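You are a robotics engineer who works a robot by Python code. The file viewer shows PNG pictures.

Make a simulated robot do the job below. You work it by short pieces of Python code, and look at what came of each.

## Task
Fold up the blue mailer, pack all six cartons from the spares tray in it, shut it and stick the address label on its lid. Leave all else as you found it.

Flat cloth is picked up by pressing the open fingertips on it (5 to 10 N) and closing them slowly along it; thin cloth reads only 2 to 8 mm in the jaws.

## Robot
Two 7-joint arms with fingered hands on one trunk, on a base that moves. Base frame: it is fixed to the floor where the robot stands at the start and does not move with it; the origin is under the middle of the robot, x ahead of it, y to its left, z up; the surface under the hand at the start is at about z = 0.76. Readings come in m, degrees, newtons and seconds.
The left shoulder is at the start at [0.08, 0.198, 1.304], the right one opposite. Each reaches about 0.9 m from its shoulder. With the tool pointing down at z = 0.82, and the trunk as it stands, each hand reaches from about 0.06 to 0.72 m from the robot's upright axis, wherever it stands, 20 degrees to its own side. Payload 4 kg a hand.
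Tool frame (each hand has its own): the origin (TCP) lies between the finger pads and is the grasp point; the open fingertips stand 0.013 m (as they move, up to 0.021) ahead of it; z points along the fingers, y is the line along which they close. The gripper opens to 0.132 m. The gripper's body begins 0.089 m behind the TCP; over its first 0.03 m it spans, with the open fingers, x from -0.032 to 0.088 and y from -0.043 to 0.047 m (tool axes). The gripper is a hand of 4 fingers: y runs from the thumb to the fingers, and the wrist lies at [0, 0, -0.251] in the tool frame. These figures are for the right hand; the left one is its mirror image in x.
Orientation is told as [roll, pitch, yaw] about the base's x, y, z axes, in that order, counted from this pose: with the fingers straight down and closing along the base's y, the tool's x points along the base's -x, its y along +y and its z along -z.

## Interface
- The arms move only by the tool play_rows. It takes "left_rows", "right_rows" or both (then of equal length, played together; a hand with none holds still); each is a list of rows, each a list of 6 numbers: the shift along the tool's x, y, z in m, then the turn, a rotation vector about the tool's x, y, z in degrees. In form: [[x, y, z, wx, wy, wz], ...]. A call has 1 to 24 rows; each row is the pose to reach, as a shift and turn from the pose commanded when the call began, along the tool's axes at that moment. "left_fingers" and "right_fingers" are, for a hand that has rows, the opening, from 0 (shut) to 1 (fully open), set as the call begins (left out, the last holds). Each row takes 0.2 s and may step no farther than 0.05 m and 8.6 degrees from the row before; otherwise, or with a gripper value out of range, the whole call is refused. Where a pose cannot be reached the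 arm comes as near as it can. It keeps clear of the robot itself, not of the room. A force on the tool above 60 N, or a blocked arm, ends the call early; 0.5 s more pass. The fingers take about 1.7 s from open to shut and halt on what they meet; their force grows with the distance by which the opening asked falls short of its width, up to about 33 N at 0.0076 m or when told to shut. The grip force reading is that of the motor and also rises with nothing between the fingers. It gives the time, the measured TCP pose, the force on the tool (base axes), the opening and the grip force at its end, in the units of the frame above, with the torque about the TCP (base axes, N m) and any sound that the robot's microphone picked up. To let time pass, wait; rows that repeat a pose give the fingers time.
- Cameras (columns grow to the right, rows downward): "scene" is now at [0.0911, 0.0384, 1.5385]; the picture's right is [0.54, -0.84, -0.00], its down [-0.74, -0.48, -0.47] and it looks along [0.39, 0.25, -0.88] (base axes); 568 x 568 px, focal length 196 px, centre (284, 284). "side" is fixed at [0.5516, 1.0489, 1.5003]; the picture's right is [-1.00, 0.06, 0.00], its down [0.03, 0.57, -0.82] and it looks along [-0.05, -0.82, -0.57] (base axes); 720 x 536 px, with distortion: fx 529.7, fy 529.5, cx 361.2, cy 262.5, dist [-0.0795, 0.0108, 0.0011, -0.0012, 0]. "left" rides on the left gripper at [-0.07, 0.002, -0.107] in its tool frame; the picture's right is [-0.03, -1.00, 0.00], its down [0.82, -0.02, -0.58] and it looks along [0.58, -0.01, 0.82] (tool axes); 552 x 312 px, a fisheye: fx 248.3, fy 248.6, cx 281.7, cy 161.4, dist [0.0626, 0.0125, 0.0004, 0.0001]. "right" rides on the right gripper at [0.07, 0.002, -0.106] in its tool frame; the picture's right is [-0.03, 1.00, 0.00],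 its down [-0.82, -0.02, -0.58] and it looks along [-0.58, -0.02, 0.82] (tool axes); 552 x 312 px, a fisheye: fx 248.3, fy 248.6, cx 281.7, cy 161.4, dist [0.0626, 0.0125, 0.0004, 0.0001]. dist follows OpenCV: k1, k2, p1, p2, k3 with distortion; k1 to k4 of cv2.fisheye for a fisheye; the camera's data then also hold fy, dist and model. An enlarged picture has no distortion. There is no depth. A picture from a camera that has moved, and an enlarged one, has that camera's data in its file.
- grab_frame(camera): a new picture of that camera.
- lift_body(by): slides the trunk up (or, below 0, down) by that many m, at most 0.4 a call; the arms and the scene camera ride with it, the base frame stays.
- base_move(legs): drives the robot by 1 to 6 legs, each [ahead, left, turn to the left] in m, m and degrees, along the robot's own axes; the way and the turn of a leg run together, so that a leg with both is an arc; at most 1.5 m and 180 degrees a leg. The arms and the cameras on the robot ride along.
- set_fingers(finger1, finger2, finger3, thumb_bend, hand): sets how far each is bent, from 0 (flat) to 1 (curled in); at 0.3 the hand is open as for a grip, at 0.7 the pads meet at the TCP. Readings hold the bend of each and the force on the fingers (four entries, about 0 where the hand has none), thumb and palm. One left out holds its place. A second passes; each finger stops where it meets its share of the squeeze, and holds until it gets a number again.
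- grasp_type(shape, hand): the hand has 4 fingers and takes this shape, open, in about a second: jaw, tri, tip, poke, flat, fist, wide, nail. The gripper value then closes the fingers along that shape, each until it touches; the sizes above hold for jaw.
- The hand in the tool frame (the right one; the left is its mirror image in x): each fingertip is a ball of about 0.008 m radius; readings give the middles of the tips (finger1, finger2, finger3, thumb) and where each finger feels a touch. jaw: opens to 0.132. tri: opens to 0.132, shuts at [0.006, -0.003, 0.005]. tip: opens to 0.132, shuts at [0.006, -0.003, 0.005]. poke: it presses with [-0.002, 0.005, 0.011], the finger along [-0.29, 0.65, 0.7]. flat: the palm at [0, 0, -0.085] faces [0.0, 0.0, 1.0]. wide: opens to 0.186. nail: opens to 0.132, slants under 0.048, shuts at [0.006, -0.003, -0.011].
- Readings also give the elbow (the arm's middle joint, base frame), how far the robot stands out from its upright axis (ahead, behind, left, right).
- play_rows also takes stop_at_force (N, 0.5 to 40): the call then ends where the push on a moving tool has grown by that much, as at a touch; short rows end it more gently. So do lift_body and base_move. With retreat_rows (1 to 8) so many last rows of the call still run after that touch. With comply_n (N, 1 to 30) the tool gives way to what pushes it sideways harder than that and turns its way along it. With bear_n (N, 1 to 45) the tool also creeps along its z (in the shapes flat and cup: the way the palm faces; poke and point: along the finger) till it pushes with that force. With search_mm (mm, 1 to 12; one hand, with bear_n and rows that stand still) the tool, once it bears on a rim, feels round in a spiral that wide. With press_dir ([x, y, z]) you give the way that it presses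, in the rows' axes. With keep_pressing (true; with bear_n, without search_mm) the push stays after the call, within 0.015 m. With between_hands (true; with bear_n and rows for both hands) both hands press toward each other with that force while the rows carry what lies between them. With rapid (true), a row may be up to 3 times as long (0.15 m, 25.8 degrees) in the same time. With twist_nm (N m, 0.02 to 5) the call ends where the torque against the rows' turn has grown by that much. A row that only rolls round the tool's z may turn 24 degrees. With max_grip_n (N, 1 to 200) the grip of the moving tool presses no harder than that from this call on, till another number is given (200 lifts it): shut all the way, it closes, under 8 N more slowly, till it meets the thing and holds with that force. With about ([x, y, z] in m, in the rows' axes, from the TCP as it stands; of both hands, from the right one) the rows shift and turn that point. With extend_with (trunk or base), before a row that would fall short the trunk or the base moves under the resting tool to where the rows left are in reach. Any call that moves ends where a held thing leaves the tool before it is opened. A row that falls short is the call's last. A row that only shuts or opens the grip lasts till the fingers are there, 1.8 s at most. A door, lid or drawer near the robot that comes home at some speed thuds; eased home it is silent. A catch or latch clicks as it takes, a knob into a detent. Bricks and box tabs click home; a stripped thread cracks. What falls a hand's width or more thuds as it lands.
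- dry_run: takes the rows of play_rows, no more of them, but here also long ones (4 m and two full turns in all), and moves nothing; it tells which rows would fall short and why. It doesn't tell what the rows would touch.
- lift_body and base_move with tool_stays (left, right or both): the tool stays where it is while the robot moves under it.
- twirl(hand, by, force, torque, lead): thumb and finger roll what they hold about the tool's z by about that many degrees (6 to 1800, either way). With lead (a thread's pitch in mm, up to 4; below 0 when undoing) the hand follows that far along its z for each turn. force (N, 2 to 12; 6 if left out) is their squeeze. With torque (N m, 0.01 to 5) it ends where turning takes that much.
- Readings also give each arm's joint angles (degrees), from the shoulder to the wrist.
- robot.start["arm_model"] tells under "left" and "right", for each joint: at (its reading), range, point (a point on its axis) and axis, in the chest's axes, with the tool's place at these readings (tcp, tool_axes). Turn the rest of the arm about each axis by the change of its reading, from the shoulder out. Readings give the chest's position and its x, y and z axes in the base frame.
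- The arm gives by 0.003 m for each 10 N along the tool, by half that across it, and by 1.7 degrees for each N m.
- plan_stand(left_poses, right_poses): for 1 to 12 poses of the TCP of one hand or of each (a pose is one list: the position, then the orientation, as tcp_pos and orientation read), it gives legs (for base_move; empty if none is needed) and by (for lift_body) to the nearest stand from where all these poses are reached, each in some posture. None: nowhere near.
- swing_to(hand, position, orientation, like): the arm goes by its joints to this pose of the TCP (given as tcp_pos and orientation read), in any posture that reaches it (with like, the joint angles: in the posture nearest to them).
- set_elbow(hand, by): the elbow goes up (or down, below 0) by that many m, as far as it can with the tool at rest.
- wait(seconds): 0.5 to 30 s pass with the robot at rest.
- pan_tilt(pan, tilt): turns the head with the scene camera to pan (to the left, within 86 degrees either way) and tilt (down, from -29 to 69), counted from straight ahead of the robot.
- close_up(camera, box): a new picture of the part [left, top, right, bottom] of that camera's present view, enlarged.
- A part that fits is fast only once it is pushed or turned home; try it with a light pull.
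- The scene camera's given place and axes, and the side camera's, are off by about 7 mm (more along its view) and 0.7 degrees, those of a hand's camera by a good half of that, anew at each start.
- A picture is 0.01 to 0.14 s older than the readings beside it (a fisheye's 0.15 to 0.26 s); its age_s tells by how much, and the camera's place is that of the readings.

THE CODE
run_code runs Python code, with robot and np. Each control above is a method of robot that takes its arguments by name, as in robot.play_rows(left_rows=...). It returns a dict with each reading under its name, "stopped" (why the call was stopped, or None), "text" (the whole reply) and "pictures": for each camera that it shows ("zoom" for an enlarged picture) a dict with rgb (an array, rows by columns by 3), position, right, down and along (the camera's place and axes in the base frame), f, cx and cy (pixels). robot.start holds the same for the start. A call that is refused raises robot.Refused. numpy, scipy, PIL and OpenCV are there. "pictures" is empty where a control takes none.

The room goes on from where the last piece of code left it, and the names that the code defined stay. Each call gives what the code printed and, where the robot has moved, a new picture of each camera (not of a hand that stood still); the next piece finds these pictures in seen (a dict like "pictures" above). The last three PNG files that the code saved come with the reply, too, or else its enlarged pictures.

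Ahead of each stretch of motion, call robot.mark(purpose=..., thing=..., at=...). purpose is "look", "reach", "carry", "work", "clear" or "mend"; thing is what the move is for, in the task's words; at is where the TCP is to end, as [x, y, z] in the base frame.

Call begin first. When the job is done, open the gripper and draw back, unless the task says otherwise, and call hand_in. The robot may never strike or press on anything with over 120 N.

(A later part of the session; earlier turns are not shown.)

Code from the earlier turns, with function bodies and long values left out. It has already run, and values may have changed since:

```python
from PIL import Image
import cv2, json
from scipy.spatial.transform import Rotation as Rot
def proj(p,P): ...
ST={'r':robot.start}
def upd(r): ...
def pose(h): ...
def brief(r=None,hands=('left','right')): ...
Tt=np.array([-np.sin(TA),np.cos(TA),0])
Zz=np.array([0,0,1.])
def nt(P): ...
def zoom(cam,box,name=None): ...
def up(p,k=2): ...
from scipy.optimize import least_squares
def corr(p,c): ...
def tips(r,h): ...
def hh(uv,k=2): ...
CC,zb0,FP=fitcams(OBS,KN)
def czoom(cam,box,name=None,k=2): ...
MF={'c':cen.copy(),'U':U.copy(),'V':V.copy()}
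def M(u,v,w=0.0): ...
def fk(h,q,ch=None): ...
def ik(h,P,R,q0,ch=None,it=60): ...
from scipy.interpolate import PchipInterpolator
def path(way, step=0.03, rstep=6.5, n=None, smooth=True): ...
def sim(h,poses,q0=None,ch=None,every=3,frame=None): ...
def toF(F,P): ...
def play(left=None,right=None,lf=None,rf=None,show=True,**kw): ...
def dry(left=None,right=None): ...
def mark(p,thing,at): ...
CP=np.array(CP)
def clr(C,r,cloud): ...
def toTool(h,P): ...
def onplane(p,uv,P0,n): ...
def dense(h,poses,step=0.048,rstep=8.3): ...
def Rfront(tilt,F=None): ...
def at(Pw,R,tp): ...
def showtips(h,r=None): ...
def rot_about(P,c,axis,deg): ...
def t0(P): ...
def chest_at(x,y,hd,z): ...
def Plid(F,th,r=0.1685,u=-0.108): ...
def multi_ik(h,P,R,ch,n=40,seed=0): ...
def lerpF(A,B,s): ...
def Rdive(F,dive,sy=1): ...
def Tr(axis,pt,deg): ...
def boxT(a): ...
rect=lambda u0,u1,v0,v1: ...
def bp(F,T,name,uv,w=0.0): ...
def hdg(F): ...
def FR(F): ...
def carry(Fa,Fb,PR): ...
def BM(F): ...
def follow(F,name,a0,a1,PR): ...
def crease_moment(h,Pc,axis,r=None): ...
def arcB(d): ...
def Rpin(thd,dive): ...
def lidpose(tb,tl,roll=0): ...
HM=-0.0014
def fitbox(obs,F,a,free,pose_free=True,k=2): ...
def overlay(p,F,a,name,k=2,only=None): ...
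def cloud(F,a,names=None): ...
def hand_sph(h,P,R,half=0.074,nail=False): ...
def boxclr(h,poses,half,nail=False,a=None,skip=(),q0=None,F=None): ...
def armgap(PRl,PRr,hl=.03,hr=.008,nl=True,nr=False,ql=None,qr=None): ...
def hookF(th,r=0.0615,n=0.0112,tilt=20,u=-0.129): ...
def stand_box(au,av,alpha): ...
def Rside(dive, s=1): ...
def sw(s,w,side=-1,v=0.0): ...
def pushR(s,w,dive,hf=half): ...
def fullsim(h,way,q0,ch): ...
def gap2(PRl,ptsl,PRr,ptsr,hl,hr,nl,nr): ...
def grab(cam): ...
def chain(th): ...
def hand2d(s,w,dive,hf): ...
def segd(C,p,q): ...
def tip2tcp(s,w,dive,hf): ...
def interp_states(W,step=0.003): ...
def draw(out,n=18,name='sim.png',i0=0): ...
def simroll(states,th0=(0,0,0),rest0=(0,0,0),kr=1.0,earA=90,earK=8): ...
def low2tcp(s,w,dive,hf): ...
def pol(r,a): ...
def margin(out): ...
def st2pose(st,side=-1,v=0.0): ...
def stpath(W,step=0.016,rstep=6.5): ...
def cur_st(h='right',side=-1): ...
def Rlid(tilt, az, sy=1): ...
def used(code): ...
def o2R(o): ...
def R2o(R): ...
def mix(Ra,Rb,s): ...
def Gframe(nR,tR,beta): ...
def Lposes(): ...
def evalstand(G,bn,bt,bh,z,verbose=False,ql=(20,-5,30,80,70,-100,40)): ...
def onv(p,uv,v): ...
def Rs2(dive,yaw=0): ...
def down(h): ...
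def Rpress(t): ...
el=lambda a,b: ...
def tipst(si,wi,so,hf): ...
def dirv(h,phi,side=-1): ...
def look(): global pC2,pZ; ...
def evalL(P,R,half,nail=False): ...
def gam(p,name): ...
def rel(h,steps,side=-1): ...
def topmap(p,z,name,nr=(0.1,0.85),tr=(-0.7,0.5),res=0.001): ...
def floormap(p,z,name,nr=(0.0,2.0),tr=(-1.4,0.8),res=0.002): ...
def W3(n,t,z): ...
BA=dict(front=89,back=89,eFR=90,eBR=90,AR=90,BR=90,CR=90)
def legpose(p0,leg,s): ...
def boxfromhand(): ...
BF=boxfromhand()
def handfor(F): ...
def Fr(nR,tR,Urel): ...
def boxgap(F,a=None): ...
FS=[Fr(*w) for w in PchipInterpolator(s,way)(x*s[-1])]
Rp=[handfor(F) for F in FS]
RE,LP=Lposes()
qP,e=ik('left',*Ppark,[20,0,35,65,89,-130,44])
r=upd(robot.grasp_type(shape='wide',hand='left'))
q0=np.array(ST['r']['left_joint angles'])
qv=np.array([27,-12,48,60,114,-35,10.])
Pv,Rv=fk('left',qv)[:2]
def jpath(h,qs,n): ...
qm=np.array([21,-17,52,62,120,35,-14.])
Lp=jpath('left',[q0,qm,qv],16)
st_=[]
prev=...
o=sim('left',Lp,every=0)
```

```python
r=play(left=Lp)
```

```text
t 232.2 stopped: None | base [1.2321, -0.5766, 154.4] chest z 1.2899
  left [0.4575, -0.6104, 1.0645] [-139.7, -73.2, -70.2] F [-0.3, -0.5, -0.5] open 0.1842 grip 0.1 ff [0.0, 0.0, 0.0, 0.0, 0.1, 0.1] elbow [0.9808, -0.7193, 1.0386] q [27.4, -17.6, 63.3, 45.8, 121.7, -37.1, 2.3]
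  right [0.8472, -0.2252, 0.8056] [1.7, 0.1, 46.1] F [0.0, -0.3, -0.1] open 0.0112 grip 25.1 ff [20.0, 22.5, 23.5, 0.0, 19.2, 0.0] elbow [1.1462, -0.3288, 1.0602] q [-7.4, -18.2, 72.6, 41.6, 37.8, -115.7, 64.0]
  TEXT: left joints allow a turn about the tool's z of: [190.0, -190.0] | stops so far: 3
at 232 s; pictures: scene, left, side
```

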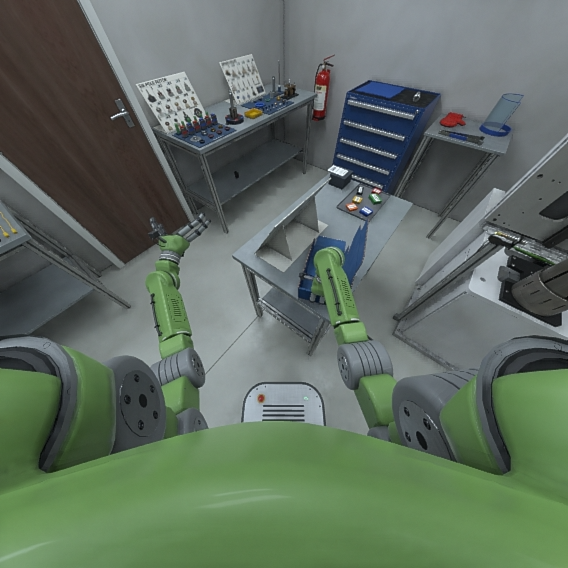

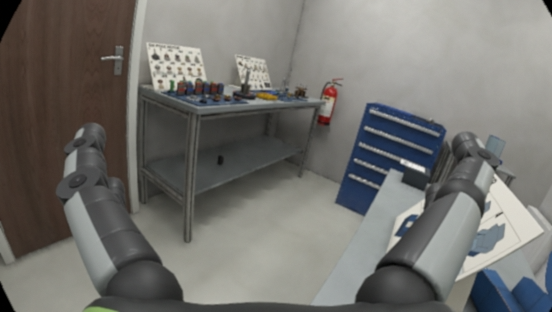

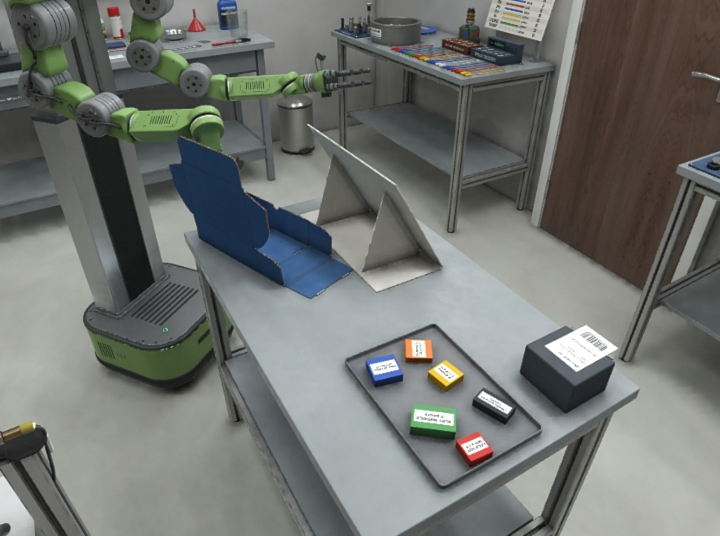

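```python
MF.update(FS[-1]); Ppre=(M(0.30,0.0,0.085),RE); MF.update(BF)
q0=np.array(ST['r']['left_joint angles']); qE,e=ik('left',*Ppre,qP); qE_=qE
Lp=jpath('left',[q0,(q0+qE)/2+np.array([3,0,0,0,0,0,0]),qE],24)
o=sim('left',Lp,every=0)
gl=[]
for (P,R),F,x_ in zip(Lp,FS,o):
    C,r_=hand_sph('left',P,R,0.1); cl=np.concatenate(list(cloud(F,BA).values())); gl.append((round(clr(C,r_,cl),3),round(clr(C,r_,CP),3)))
print(np.array(gl).min(0),np.round(o[-1][0]),max(x_[1] for x_ in o))
mark('carry','blue mailer',Rp[-1][0])
r=play(left=Lp,right=Rp); showtips('right')
BF=boxfromhand(); MF.update(BF); print(nt(BF['c']),hdg(BF)%360-26.8,toF(FS[-1],BF['c']))
pS=czoom('side',[150,100,360,300],'s.png'); overlay(pS,BF,BA,'s.png')
pC=czoom('scene',[240,220,360,340]); overlay(pC,BF,BA,'c.png')
```

```text
[0.072 0.088] [  15.  -10.   68.   31.   85. -120.   33.] 2.9433699311113517e-06
t 238.2 stopped: None | base [1.2321, -0.5766, 154.4] chest z 1.29
  left [0.7117, -0.4714, 0.8476] [0.3, -45.3, 68.6] F [0.2, 0.4, -0.2] open 0.1842 grip 0.2 ff [0.1, 0.0, 0.1, 0.1, 0.0, 0.0] elbow [0.9508, -0.6938, 1.0664] q [15.3, -10.8, 67.8, 32.5, 85.5, -119.8, 32.4]
  right [0.86, -0.0836, 0.8059] [1.5, -0.2, 157.4] F [0.5, -0.3, -0.2] open 0.0107 grip 24.9 ff [20.0, 23.1, 23.7, 0.1, 19.6, 0.0] elbow [1.1117, -0.2574, 1.0542] q [10.9, 3.5, 50.8, 43.1, 42.8, -120.7, -62.5]
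  TEXT: left joints allow a turn about the tool's z of: [220.0, -150.0] | right joints allow a turn about the tool's z of: [240.0, -110.0] | stops so far: 3
  tips [[-0.051, 0.1109, 0.0397], [-0.0174, 0.0978, 0.0385], [-0.0108, 0.1162, 0.0386], [-0.0445, 0.1288, 0.0383]] F(uvw) [-0.6  0.1 -0.2] ff [20.0, 23.1, 23.7, 0.1, 19.6, 0.0]
  touch [[0.0182, 0.0028, 0.0032], [-0.0191, 0.0022, 0.0038], [-0.0177, -0.0055, 0.003], [0.0192, -0.0073, 0.0032]]
[ 0.639 -0.541  0.764] 221.42133947307116 [0.00333649 0.00375093 0.        ]
at 238 s; pictures: scene, right, left, side, s.png, c.png
```

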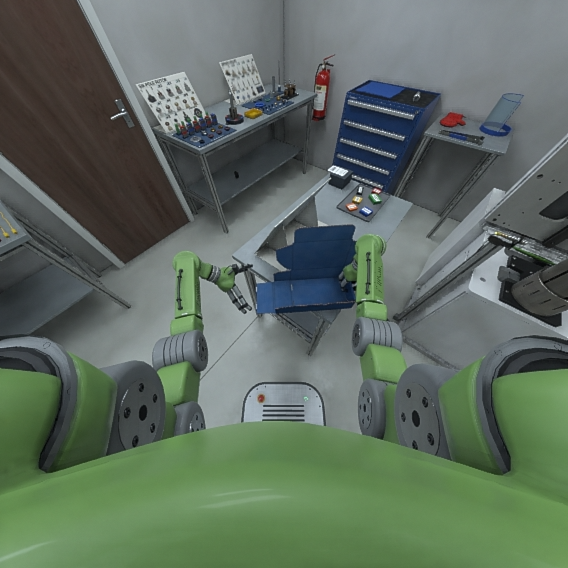

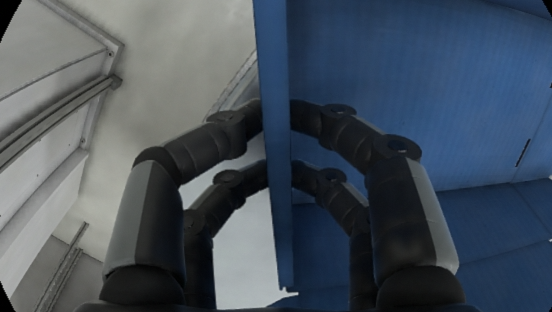

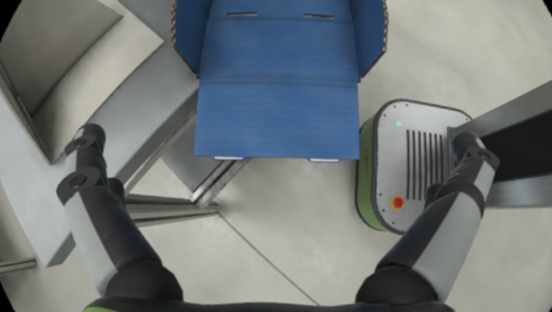

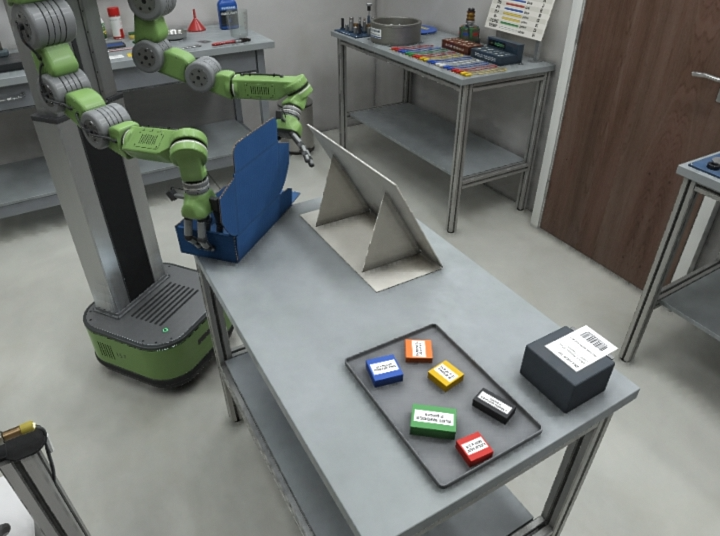

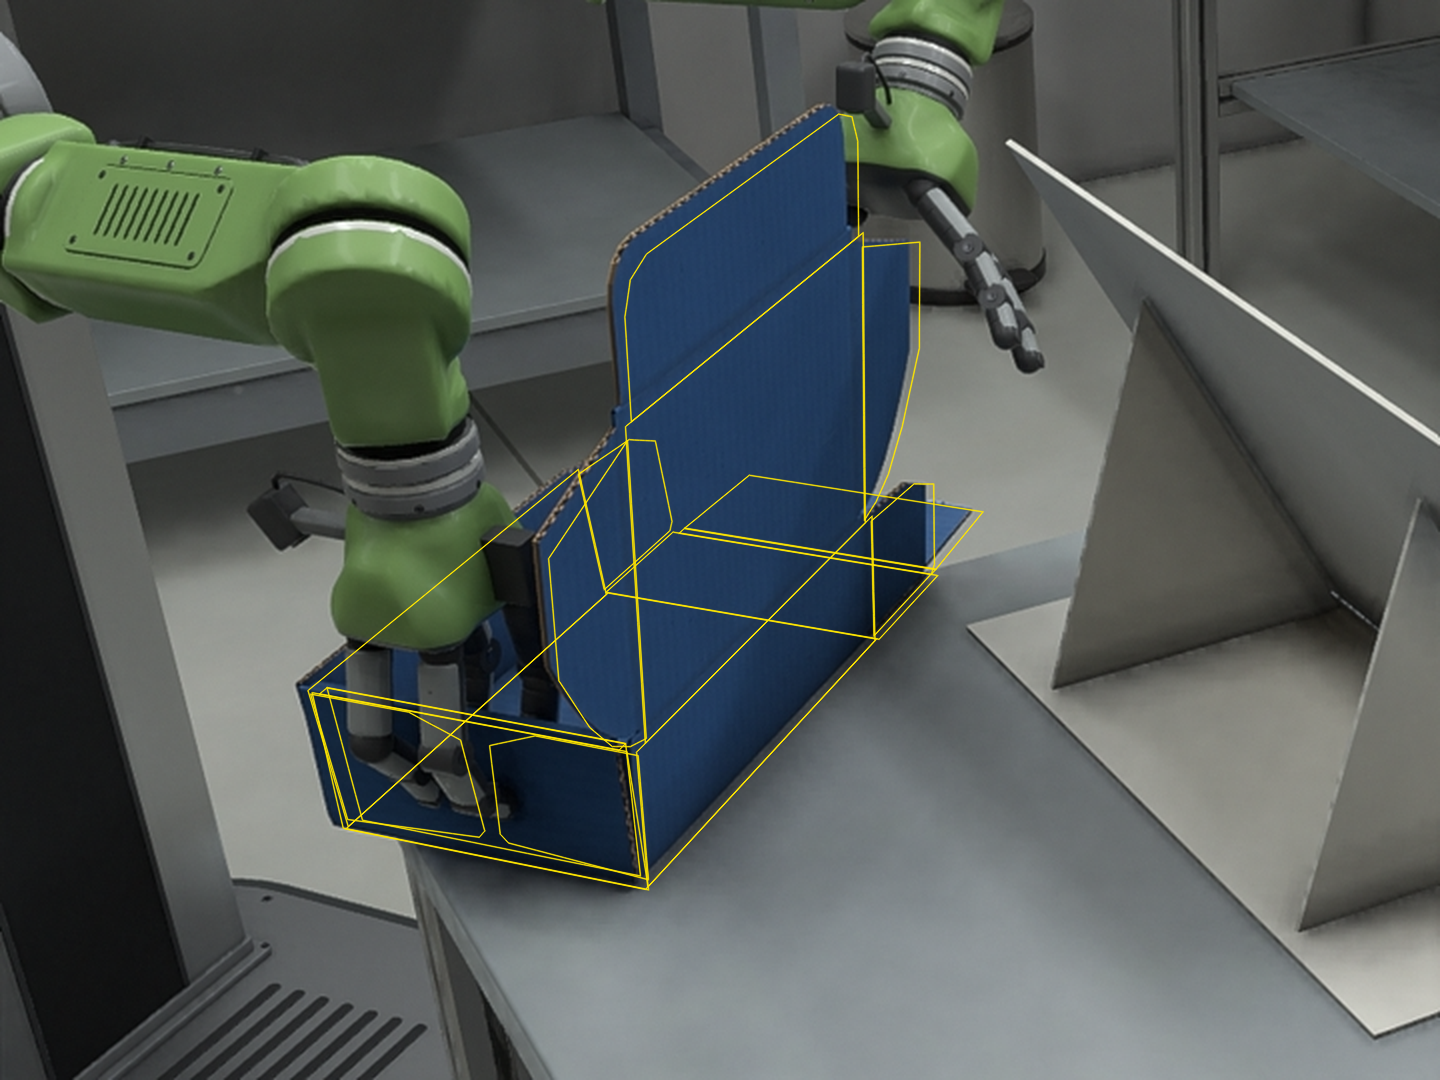

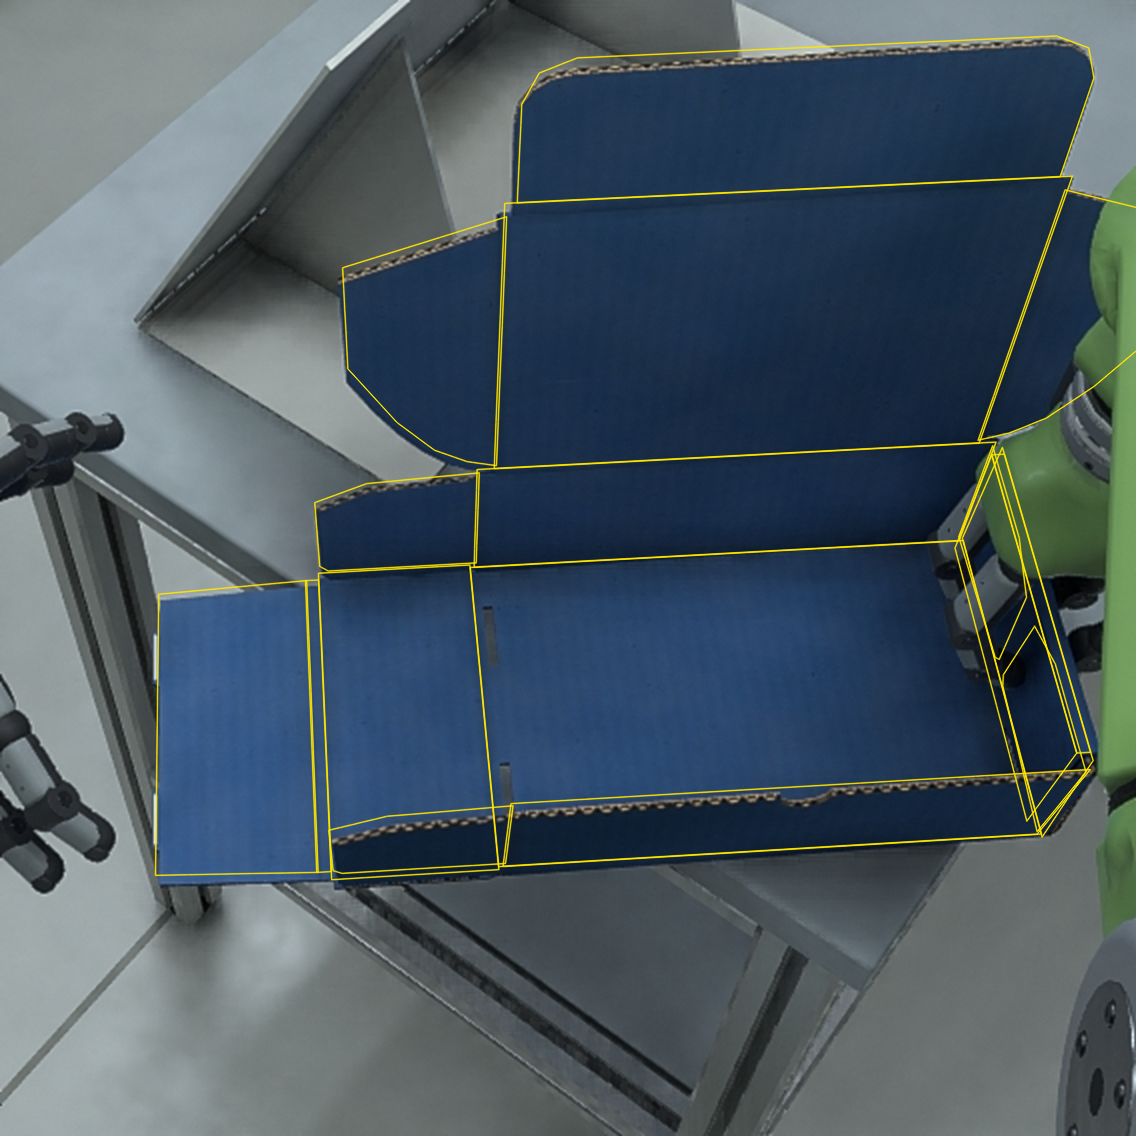

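```python
mark('work','blue mailer, held down',pose('right')[0])
r=upd(robot.play_rows(right_rows=[[0]*6]*3,bear_n=12,keep_pressing=True)); brief(r); showtips('right')
pS=czoom('side',[150,100,360,300],'s.png'); pC=czoom('scene',[240,220,360,340],'c.png'); pL=zoom('left',[150,0,410,200]); up(pL,2).save('l.png')
print(CC)
```

```text
t 239.3 stopped: None | base [1.2322, -0.5767, 154.4] chest z 1.2904
  left [0.7118, -0.4727, 0.8477] [0.4, -45.3, 68.6] F [0.0, 0.1, 0.3] open 0.1842 grip 0.0 ff [0.1, 0.0, 0.0, 0.1, 0.0, 0.0] elbow [0.9517, -0.6931, 1.0641] q [15.3, -10.5, 67.5, 32.3, 85.4, -119.6, 32.3]
  right [0.8608, -0.0825, 0.8019] [1.4, -0.3, 157.6] F [1.4, -1.3, 13.5] open 0.0113 grip 25.4 ff [22.0, 24.2, 24.2, 0.0, 21.4, 0.0] elbow [1.1111, -0.2588, 1.054] q [10.9, 4.2, 49.6, 42.8, 42.0, -119.3, -63.4]
  tips [[-0.1137, -0.0193, 0.0357], [-0.1133, 0.0169, 0.0345], [-0.1328, 0.0165, 0.0346], [-0.1327, -0.0195, 0.0343]] F(uvw) [ 0.7 -1.8 13.5] ff [22.0, 24.2, 24.2, 0.0, 21.4, 0.0]
  touch [[0.0177, 0.0033, 0.0036], [-0.0185, 0.0025, 0.0045], [-0.0179, -0.0059, 0.0041], [0.0201, -0.0072, 0.0049]]
{'scene': array([ 0.0049792 , -0.00202627, -0.00885599,  0.00566413, -0.00187155,
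       -0.00124625]), 'side': array([ 5.11335437e-03, -6.49254641e-03, -3.44374129e-03,  9.29404011e-03,
        4.93608886e-05, -1.00526760e-04]), 'right': array([-1.00732531e-04,  1.27008333e-03,  2.87122366e-04, -3.80950611e-03,
       -6.79083665e-06, -4.46828158e-03]), 'left': array([-6.60043905e-24,  1.56600901e-25, -9.46025815e-24, -1.15420960e-23,
        2.68690807e-23,  1.85462478e-23])}
at 239 s; pictures: scene, right, side, s.png, c.png, l.png
```

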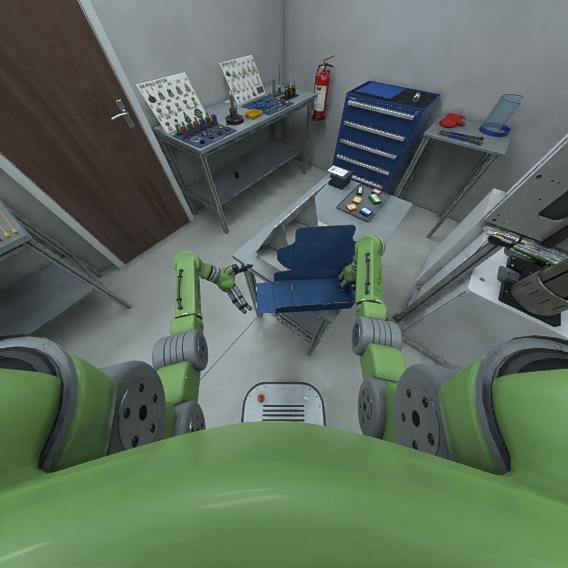

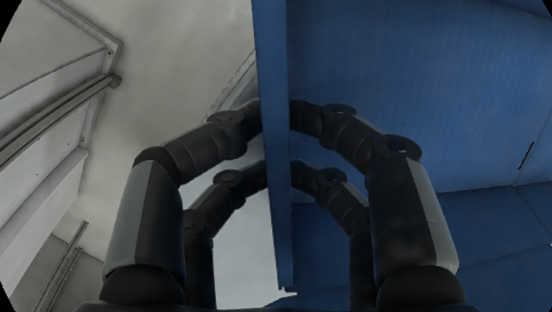

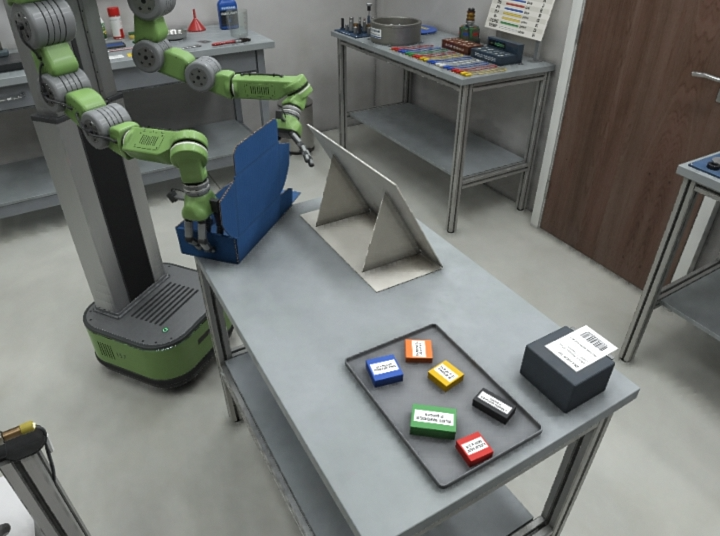

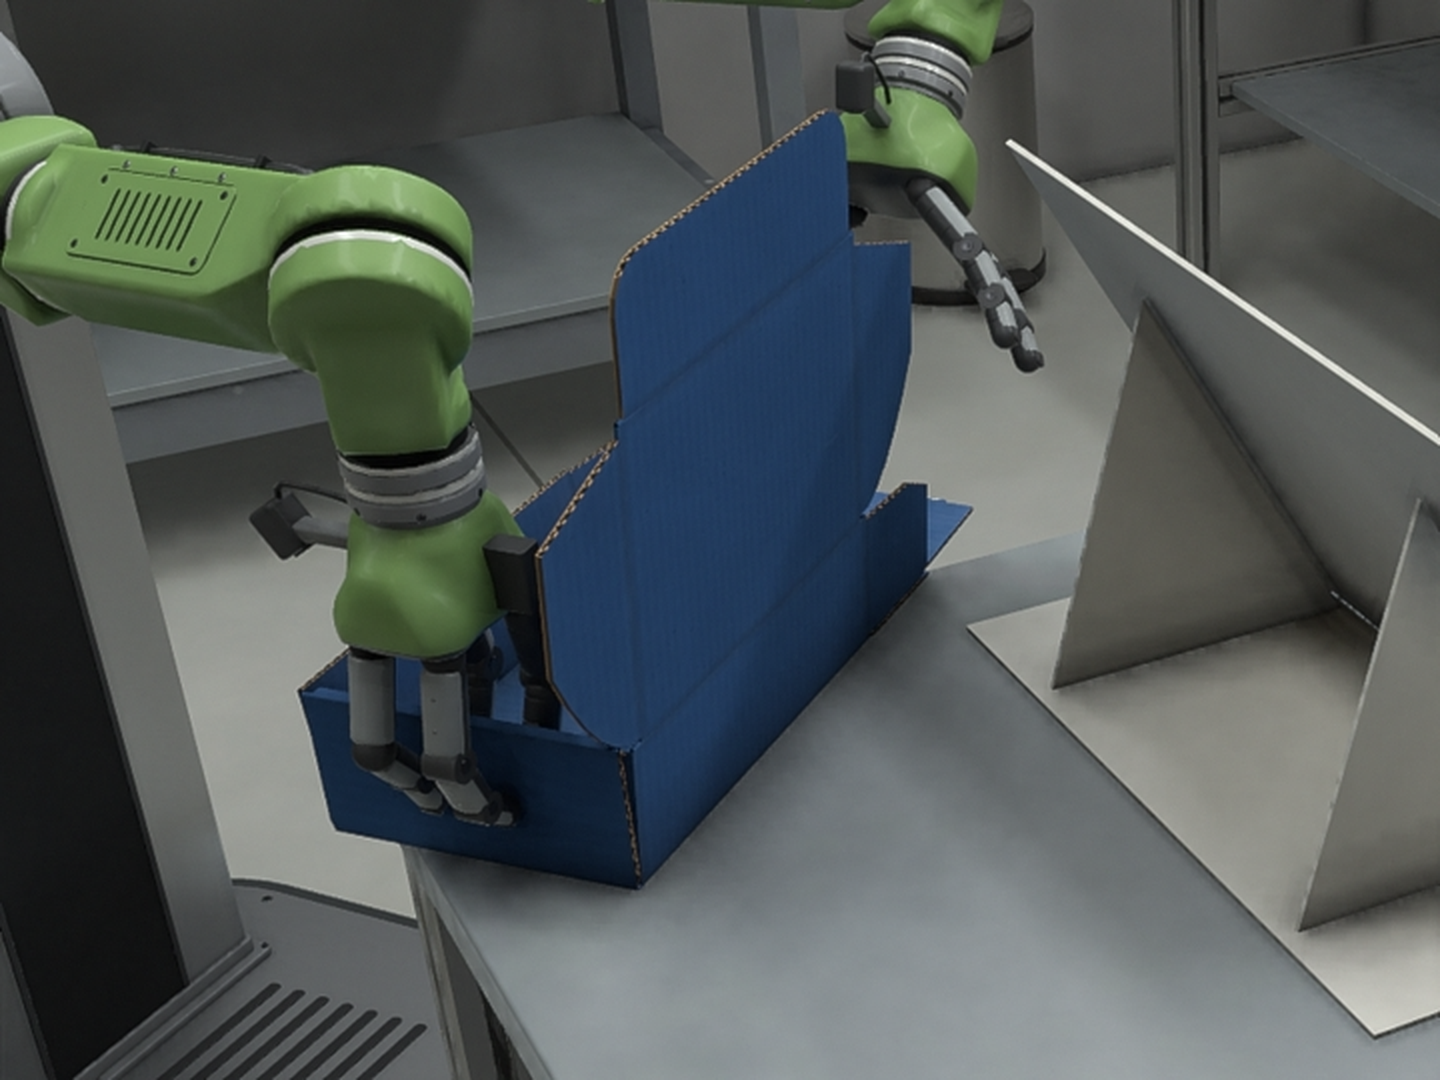

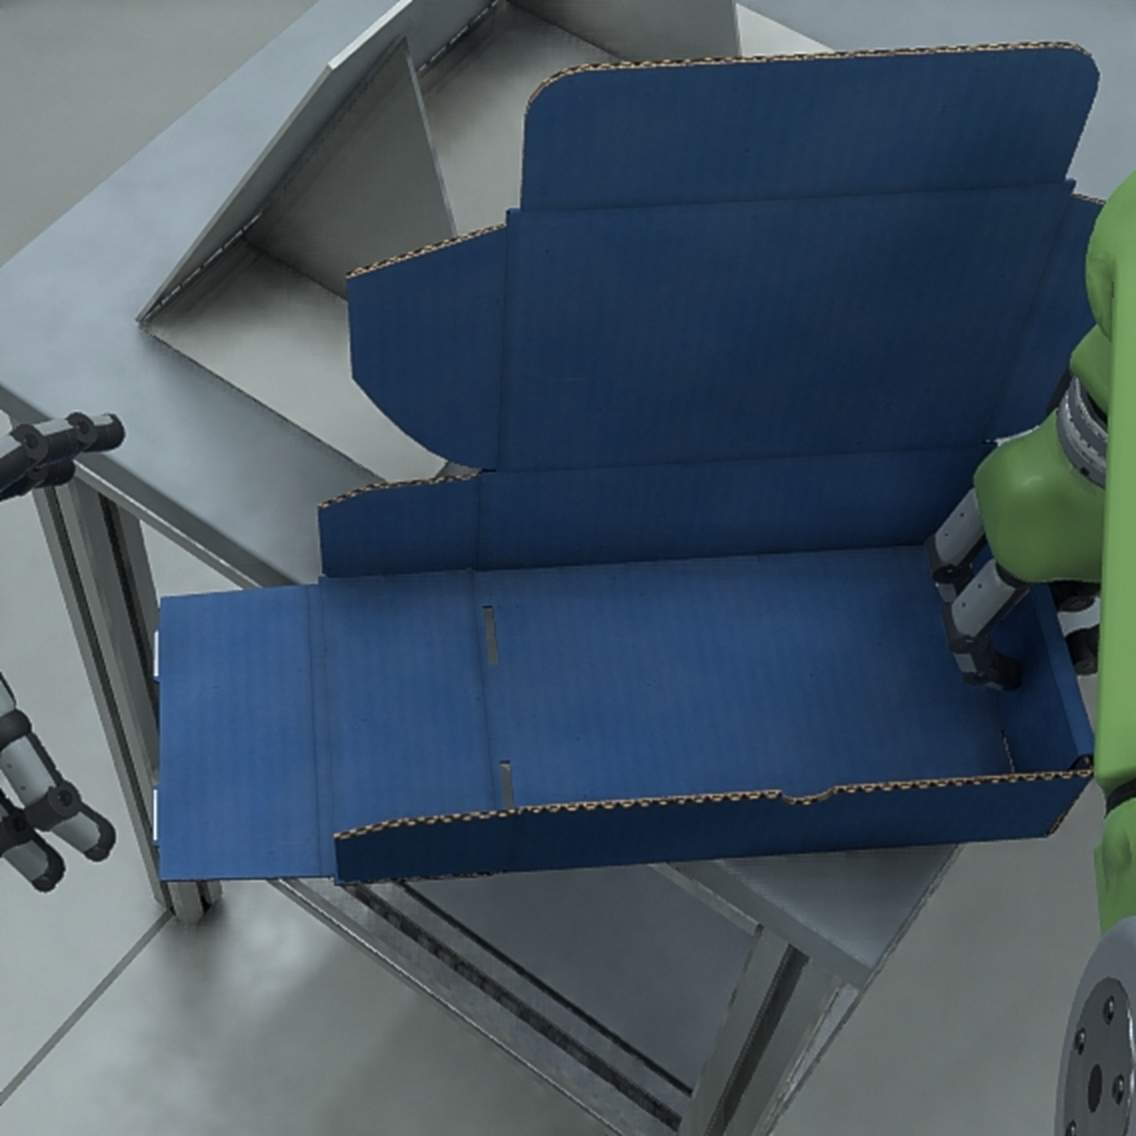

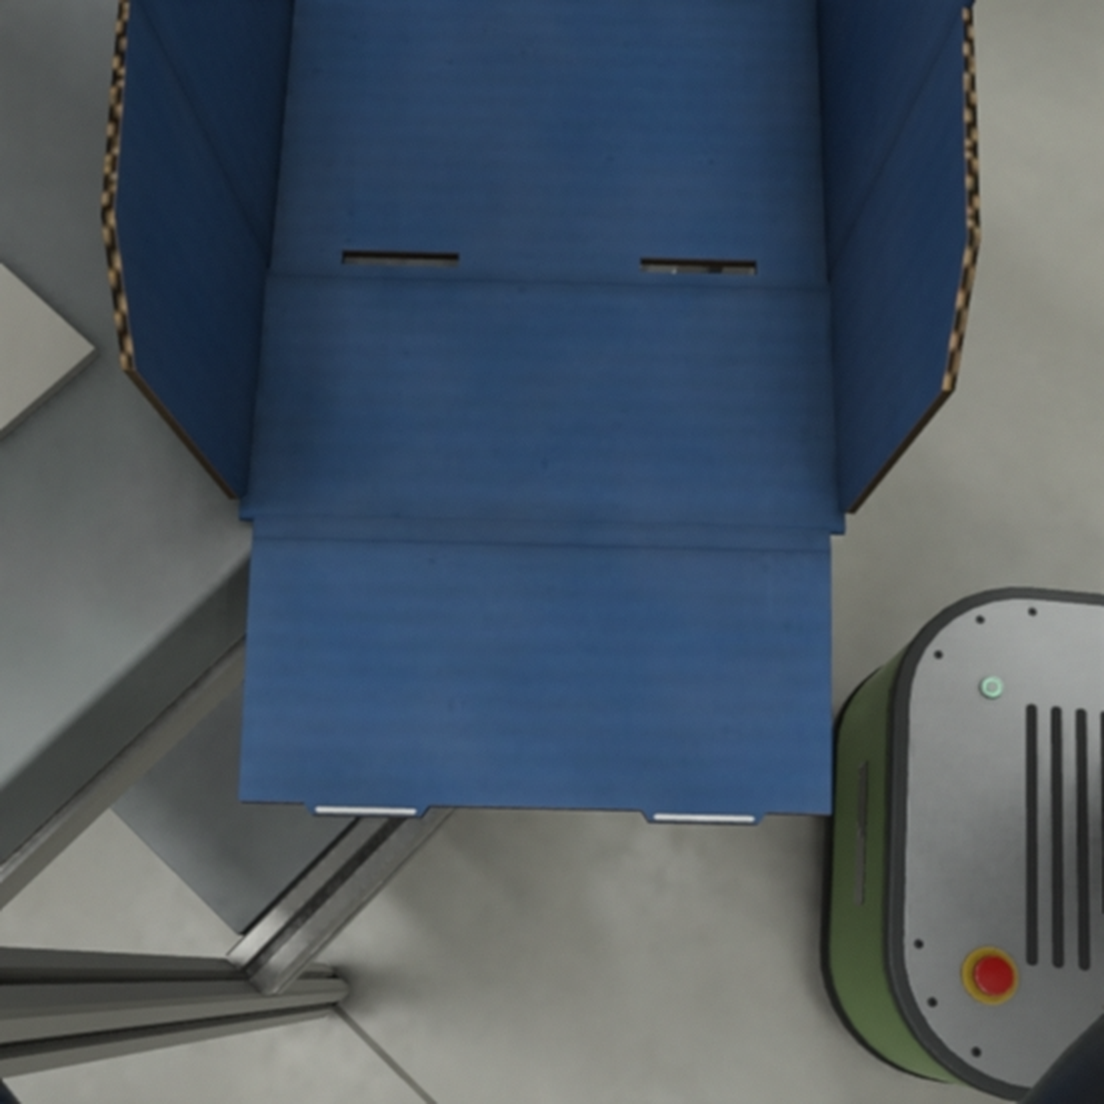

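```python
a=dict(BA)
obs=[(pC,(162,599),'CL',(0.2806,0.0757)),(pC,(160,878),'CL',(0.2806,-0.0757)),(pC,(320,577),'AL',(0.201,0.083)),(pC,(336,884),'AL',(0.201,-0.083)),(pC,(319,508),'eBL',(0.2,0.139)),(pC,(336,838),'eFL',(0.2,-0.139)),
(pC,(348,276),'dL',(0.181,0.287)),(pC,(507,210),'lid',(0.115,0.317)),(pC,(1075,180),'lid',(-0.115,0.317)),(pC,(1050,834),'base',(-0.125,-0.0815)),(pC,(1090,773),'front',(-0.123,-0.157)),
(pS,(639,885),'base',(-0.125,0.0815)),(pS,(336,828),'base',(-0.125,-0.0815)),(pS,(972,508),'CL',(0.2806,0.0757)),(pS,(540,553),'dR',(-0.181,0.287)),(pS,(909,242),'dL',(0.181,0.287)),(pS,(926,486),'eBL',(0.2,0.139))]
G,a=fitbox(obs,BF,a,['front','back','lid','AL','CL','eFL','eBL']); print(toF(BF,G['c']),hdg(G)-hdg(BF))
BF=G; MF.update(BF); BA.update(a); T=boxT(BA)
lo=[((241,801),'CL',(0.2806,0.0757),HM),((830,813),'CL',(0.2806,-0.0757),HM),((240,518),'AL',(0.201,0.083),HM),((845,532),'AL',(0.201,-0.083),HM),((127,368),'eBL',(0.2,0.139),HM),((950,389),'eFL',(0.2,-0.139),HM),
((400,252),'base',(0.1166,0.0431),0),((698,261),'base',(0.1166,-0.0431),0),((108,212),'eBL',(0.175,0.151),HM),((973,236),'eFL',(0.175,-0.151),HM)]
Pw=np.array([bp(BF,T,n,uv,w) for _,n,uv,w in lo]); px=np.array([hh(o[0],2) for o in lo])
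def resL(c): return np.r_[((proj(corr(pL,c),Pw)-px)*0.2/pL['f']*1000).ravel()/1.0,c[:3]/0.004,c[3:]/0.007]
print(np.round(resL(np.zeros(6))[:20],1)); s=least_squares(resL,np.zeros(6)); print(np.round(s.x,4),np.round(s.fun[:20],1))
showtips('left')
```

```text
centre(M0) [-0.2262  0.0285] hdg -111.5 {'front': np.float64(86.5), 'back': np.float64(87.9), 'lid': np.float64(-3.7), 'AL': np.float64(1.9), 'CL': np.float64(-2.2), 'eFL': np.float64(-0.7), 'eBL': np.float64(-2.0)} res mm [0.5 1.3 0.6 0.3 0.6 0.6 0.6 0.7 0.5 2.5 2.5 1.8 1.3 1.1 2.1 0.6 1.5]
[-0.00135959 -0.00353644  0.        ] 0.3103788022541636
[  1.4  -3.1   7.   -2.3   1.1  -6.7   7.4  -5.7   1.3  -8.5  10.2  -7.2
   3.5  -7.5   5.6  -7.3   2.5 -10.2  10.9  -8.9]
[ 0.0045 -0.0019 -0.0071  0.0055  0.001   0.0049] [-0.6  0.4  0.4  0.4 -1.  -1.1  0.6 -0.9 -0.3  0.   0.2  0.1  0.1 -0.2
 -0.1 -0.4  0.9  0.5 -0.1  0.6]
  tips [[0.293, 0.0979, 0.1052], [0.3189, 0.0987, 0.0803], [0.3177, -0.1019, 0.0789], [0.2937, -0.1039, 0.108]] F(uvw) [-0.1  0.   0.3] ff [0.1, 0.0, 0.0, 0.1, 0.0, 0.0]
at 239 s; pictures: none, as the robot has not moved
```

```python
pa=zoom('left',[55,105,145,195]); pb=zoom('left',[415,115,505,205])
Tt_=tips(ST['r'],'left')
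def drawtips(p,name,c=None):
    q=corr(p,c) if c is not None else p; im=np.ascontiguousarray(np.clip((np.array(up(p,2))/255.)**0.7*280,0,255).astype(np.uint8))
    for P in Tt_:
        d=P-q['position']; 
        if d@q['along']<0.02: continue
        e1=np.cross(d,Zz); e1/=np.linalg.norm(e1); e2=np.cross(d,e1); e2/=np.linalg.norm(e2)
        uv=(proj(q,[P+0.008*(np.cos(t)*e1+np.sin(t)*e2) for t in np.linspace(0,6.283,30)])+.5)*2-.5
        cv2.polylines(im,[np.round(uv).astype(np.int32)],True,(255,255,0),1,cv2.LINE_AA); print(name,np.round((proj(q,P)[0]+.5)*2-.5))
    Image.fromarray(im).save(name)
drawtips(pa,'a.png',s.x); drawtips(pb,'b.png',s.x)
```

```text
a.png [530. 471.]
a.png [759. 916.]
a.png [3514.  951.]
a.png [3843.  540.]
b.png [-2841.   366.]
b.png [-2604.   824.]
b.png [231. 860.]
b.png [569. 438.]
at 239 s; pictures: a.png, b.png
```

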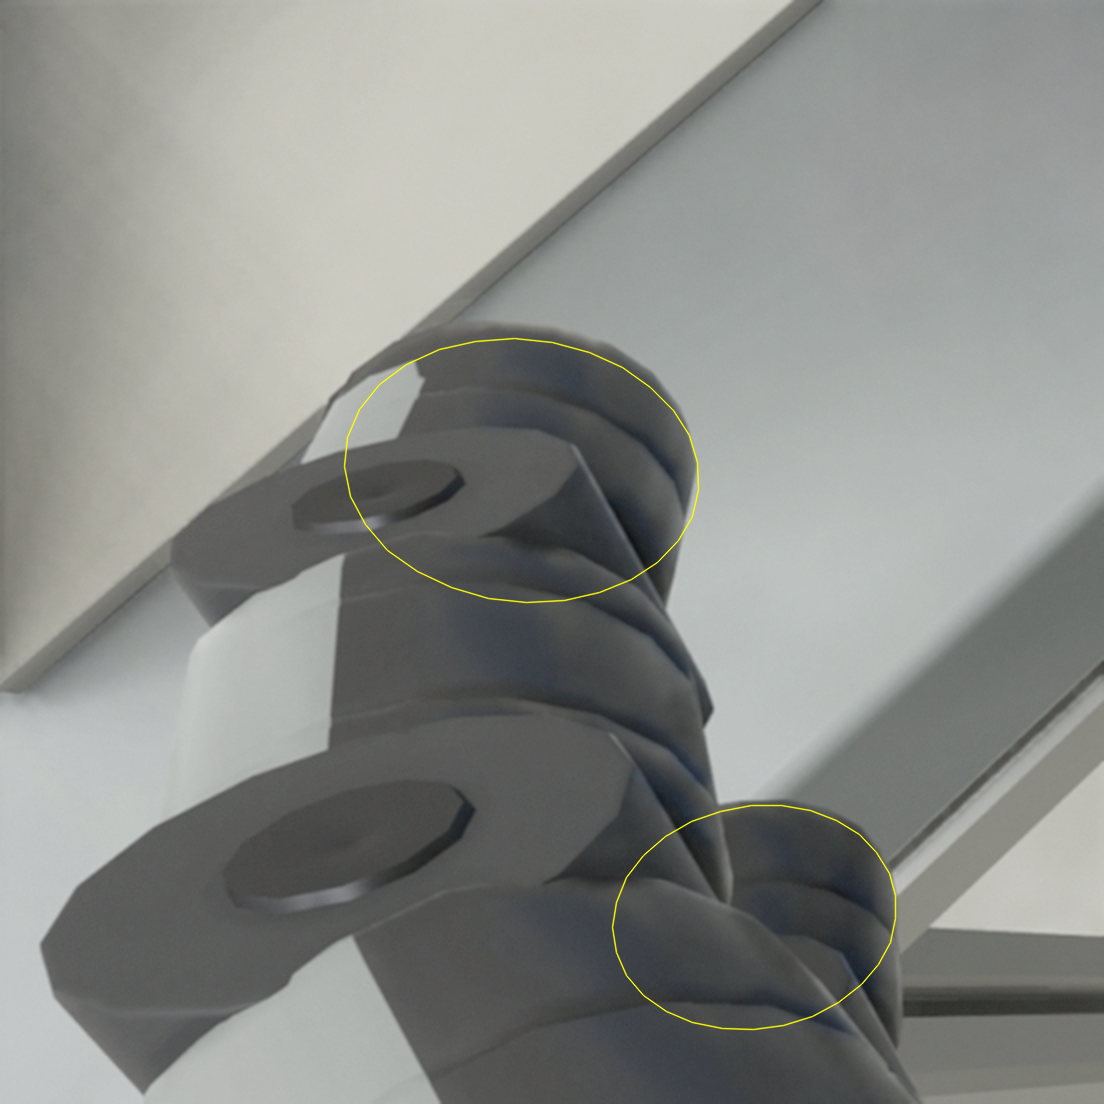

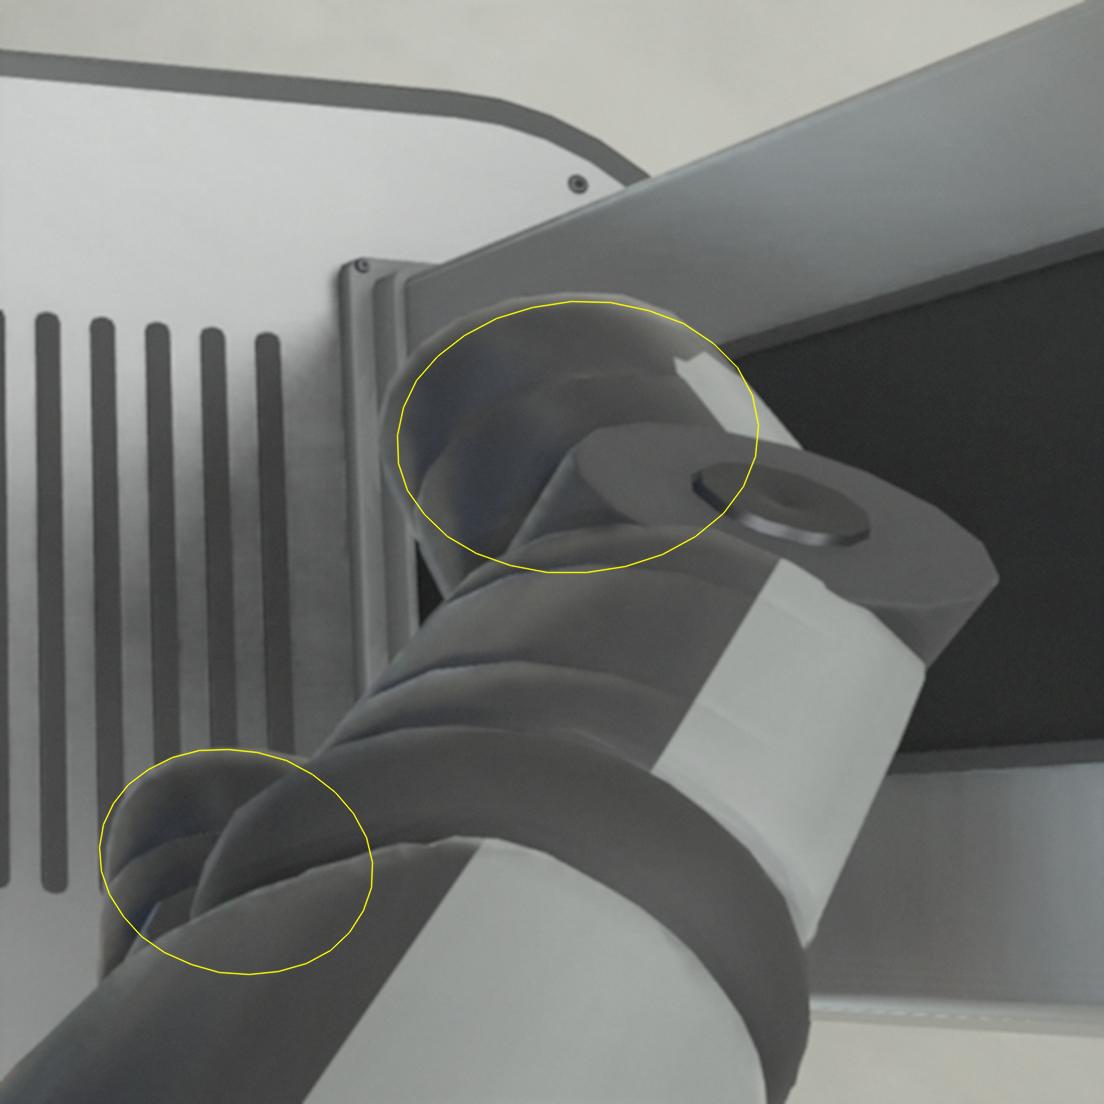

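```python
CC['left']=s.x
RE,LP=Lposes(); PE=(M(0.180,0.002,0.04),RE)
Lp=path([pose('left'),(M(0.235,0.002,0.055),RE),PE],step=0.025)
boxclr('left',Lp,0.10,skip=('base','AL','BL','CL')); print([round(clr(*hand_sph('left',P,R,0.10),CP),3) for P,R in Lp])
mark('work','blue mailer, left ears',PE[0])
r=play(left=Lp,show=False); showtips('left')
if not r['stopped'] and max(r['left_finger forces'])<1.5:
    r=play(left=[PE]*12,lf=0.344); showtips('left')
pC=czoom('scene',[240,220,360,340],'c.png')
```

```text
eFL61 eFL41 eFL21 eFL5 eFL-3 eFL-6 | q [   0   -6   57   33   76 -100   30] err 0.000
[np.float64(0.119), np.float64(0.105), np.float64(0.089), np.float64(0.074), np.float64(0.058), np.float64(0.045)]
  tips [[0.1742, 0.1033, 0.0585], [0.2004, 0.1038, 0.0339], [0.1991, -0.0968, 0.0342], [0.1748, -0.0985, 0.063]] F(uvw) [ 0.1 -0.4 -0.1] ff [0.0, 0.0, 0.0, 0.1, 0.0, 0.0]
t 243.8 stopped: None | base [1.2322, -0.5766, 154.4] chest z 1.2905
  left [0.7507, -0.3628, 0.8044] [0.3, -45.2, 68.0] F [-0.7, -1.6, 0.6] open 0.0313 grip 1.0 ff [1.3, 0.1, 0.1, 0.0, 0.6, 0.0] elbow [0.9541, -0.6602, 1.0465] q [-0.1, -6.9, 58.1, 33.2, 76.3, -99.9, 29.4]
  right [0.86, -0.0808, 0.8013] [1.5, -0.3, 157.2] F [2.1, -0.5, 12.7] open 0.0113 grip 25.1 ff [23.6, 22.8, 27.5, 0.1, 20.2, 0.0] elbow [1.1113, -0.259, 1.0537] q [10.9, 4.2, 49.6, 42.8, 41.9, -119.2, -63.1]
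  TEXT: left joints allow a turn about the tool's z of: [210.0, -150.0] | stops so far: 3
  tips [[0.1655, 0.0217, 0.0511], [0.1909, 0.0165, 0.0254], [0.1919, -0.0128, 0.0255], [0.1651, -0.0257, 0.0515]] F(uvw) [1.7 0.1 0.6] ff [1.3, 0.1, 0.1, 0.0, 0.6, 0.0]
  touch [[-0.0229, 0.0232, 0.0105], None, None, [-0.0222, -0.0239, 0.0091]]
at 244 s; pictures: scene, left, side, c.png
```

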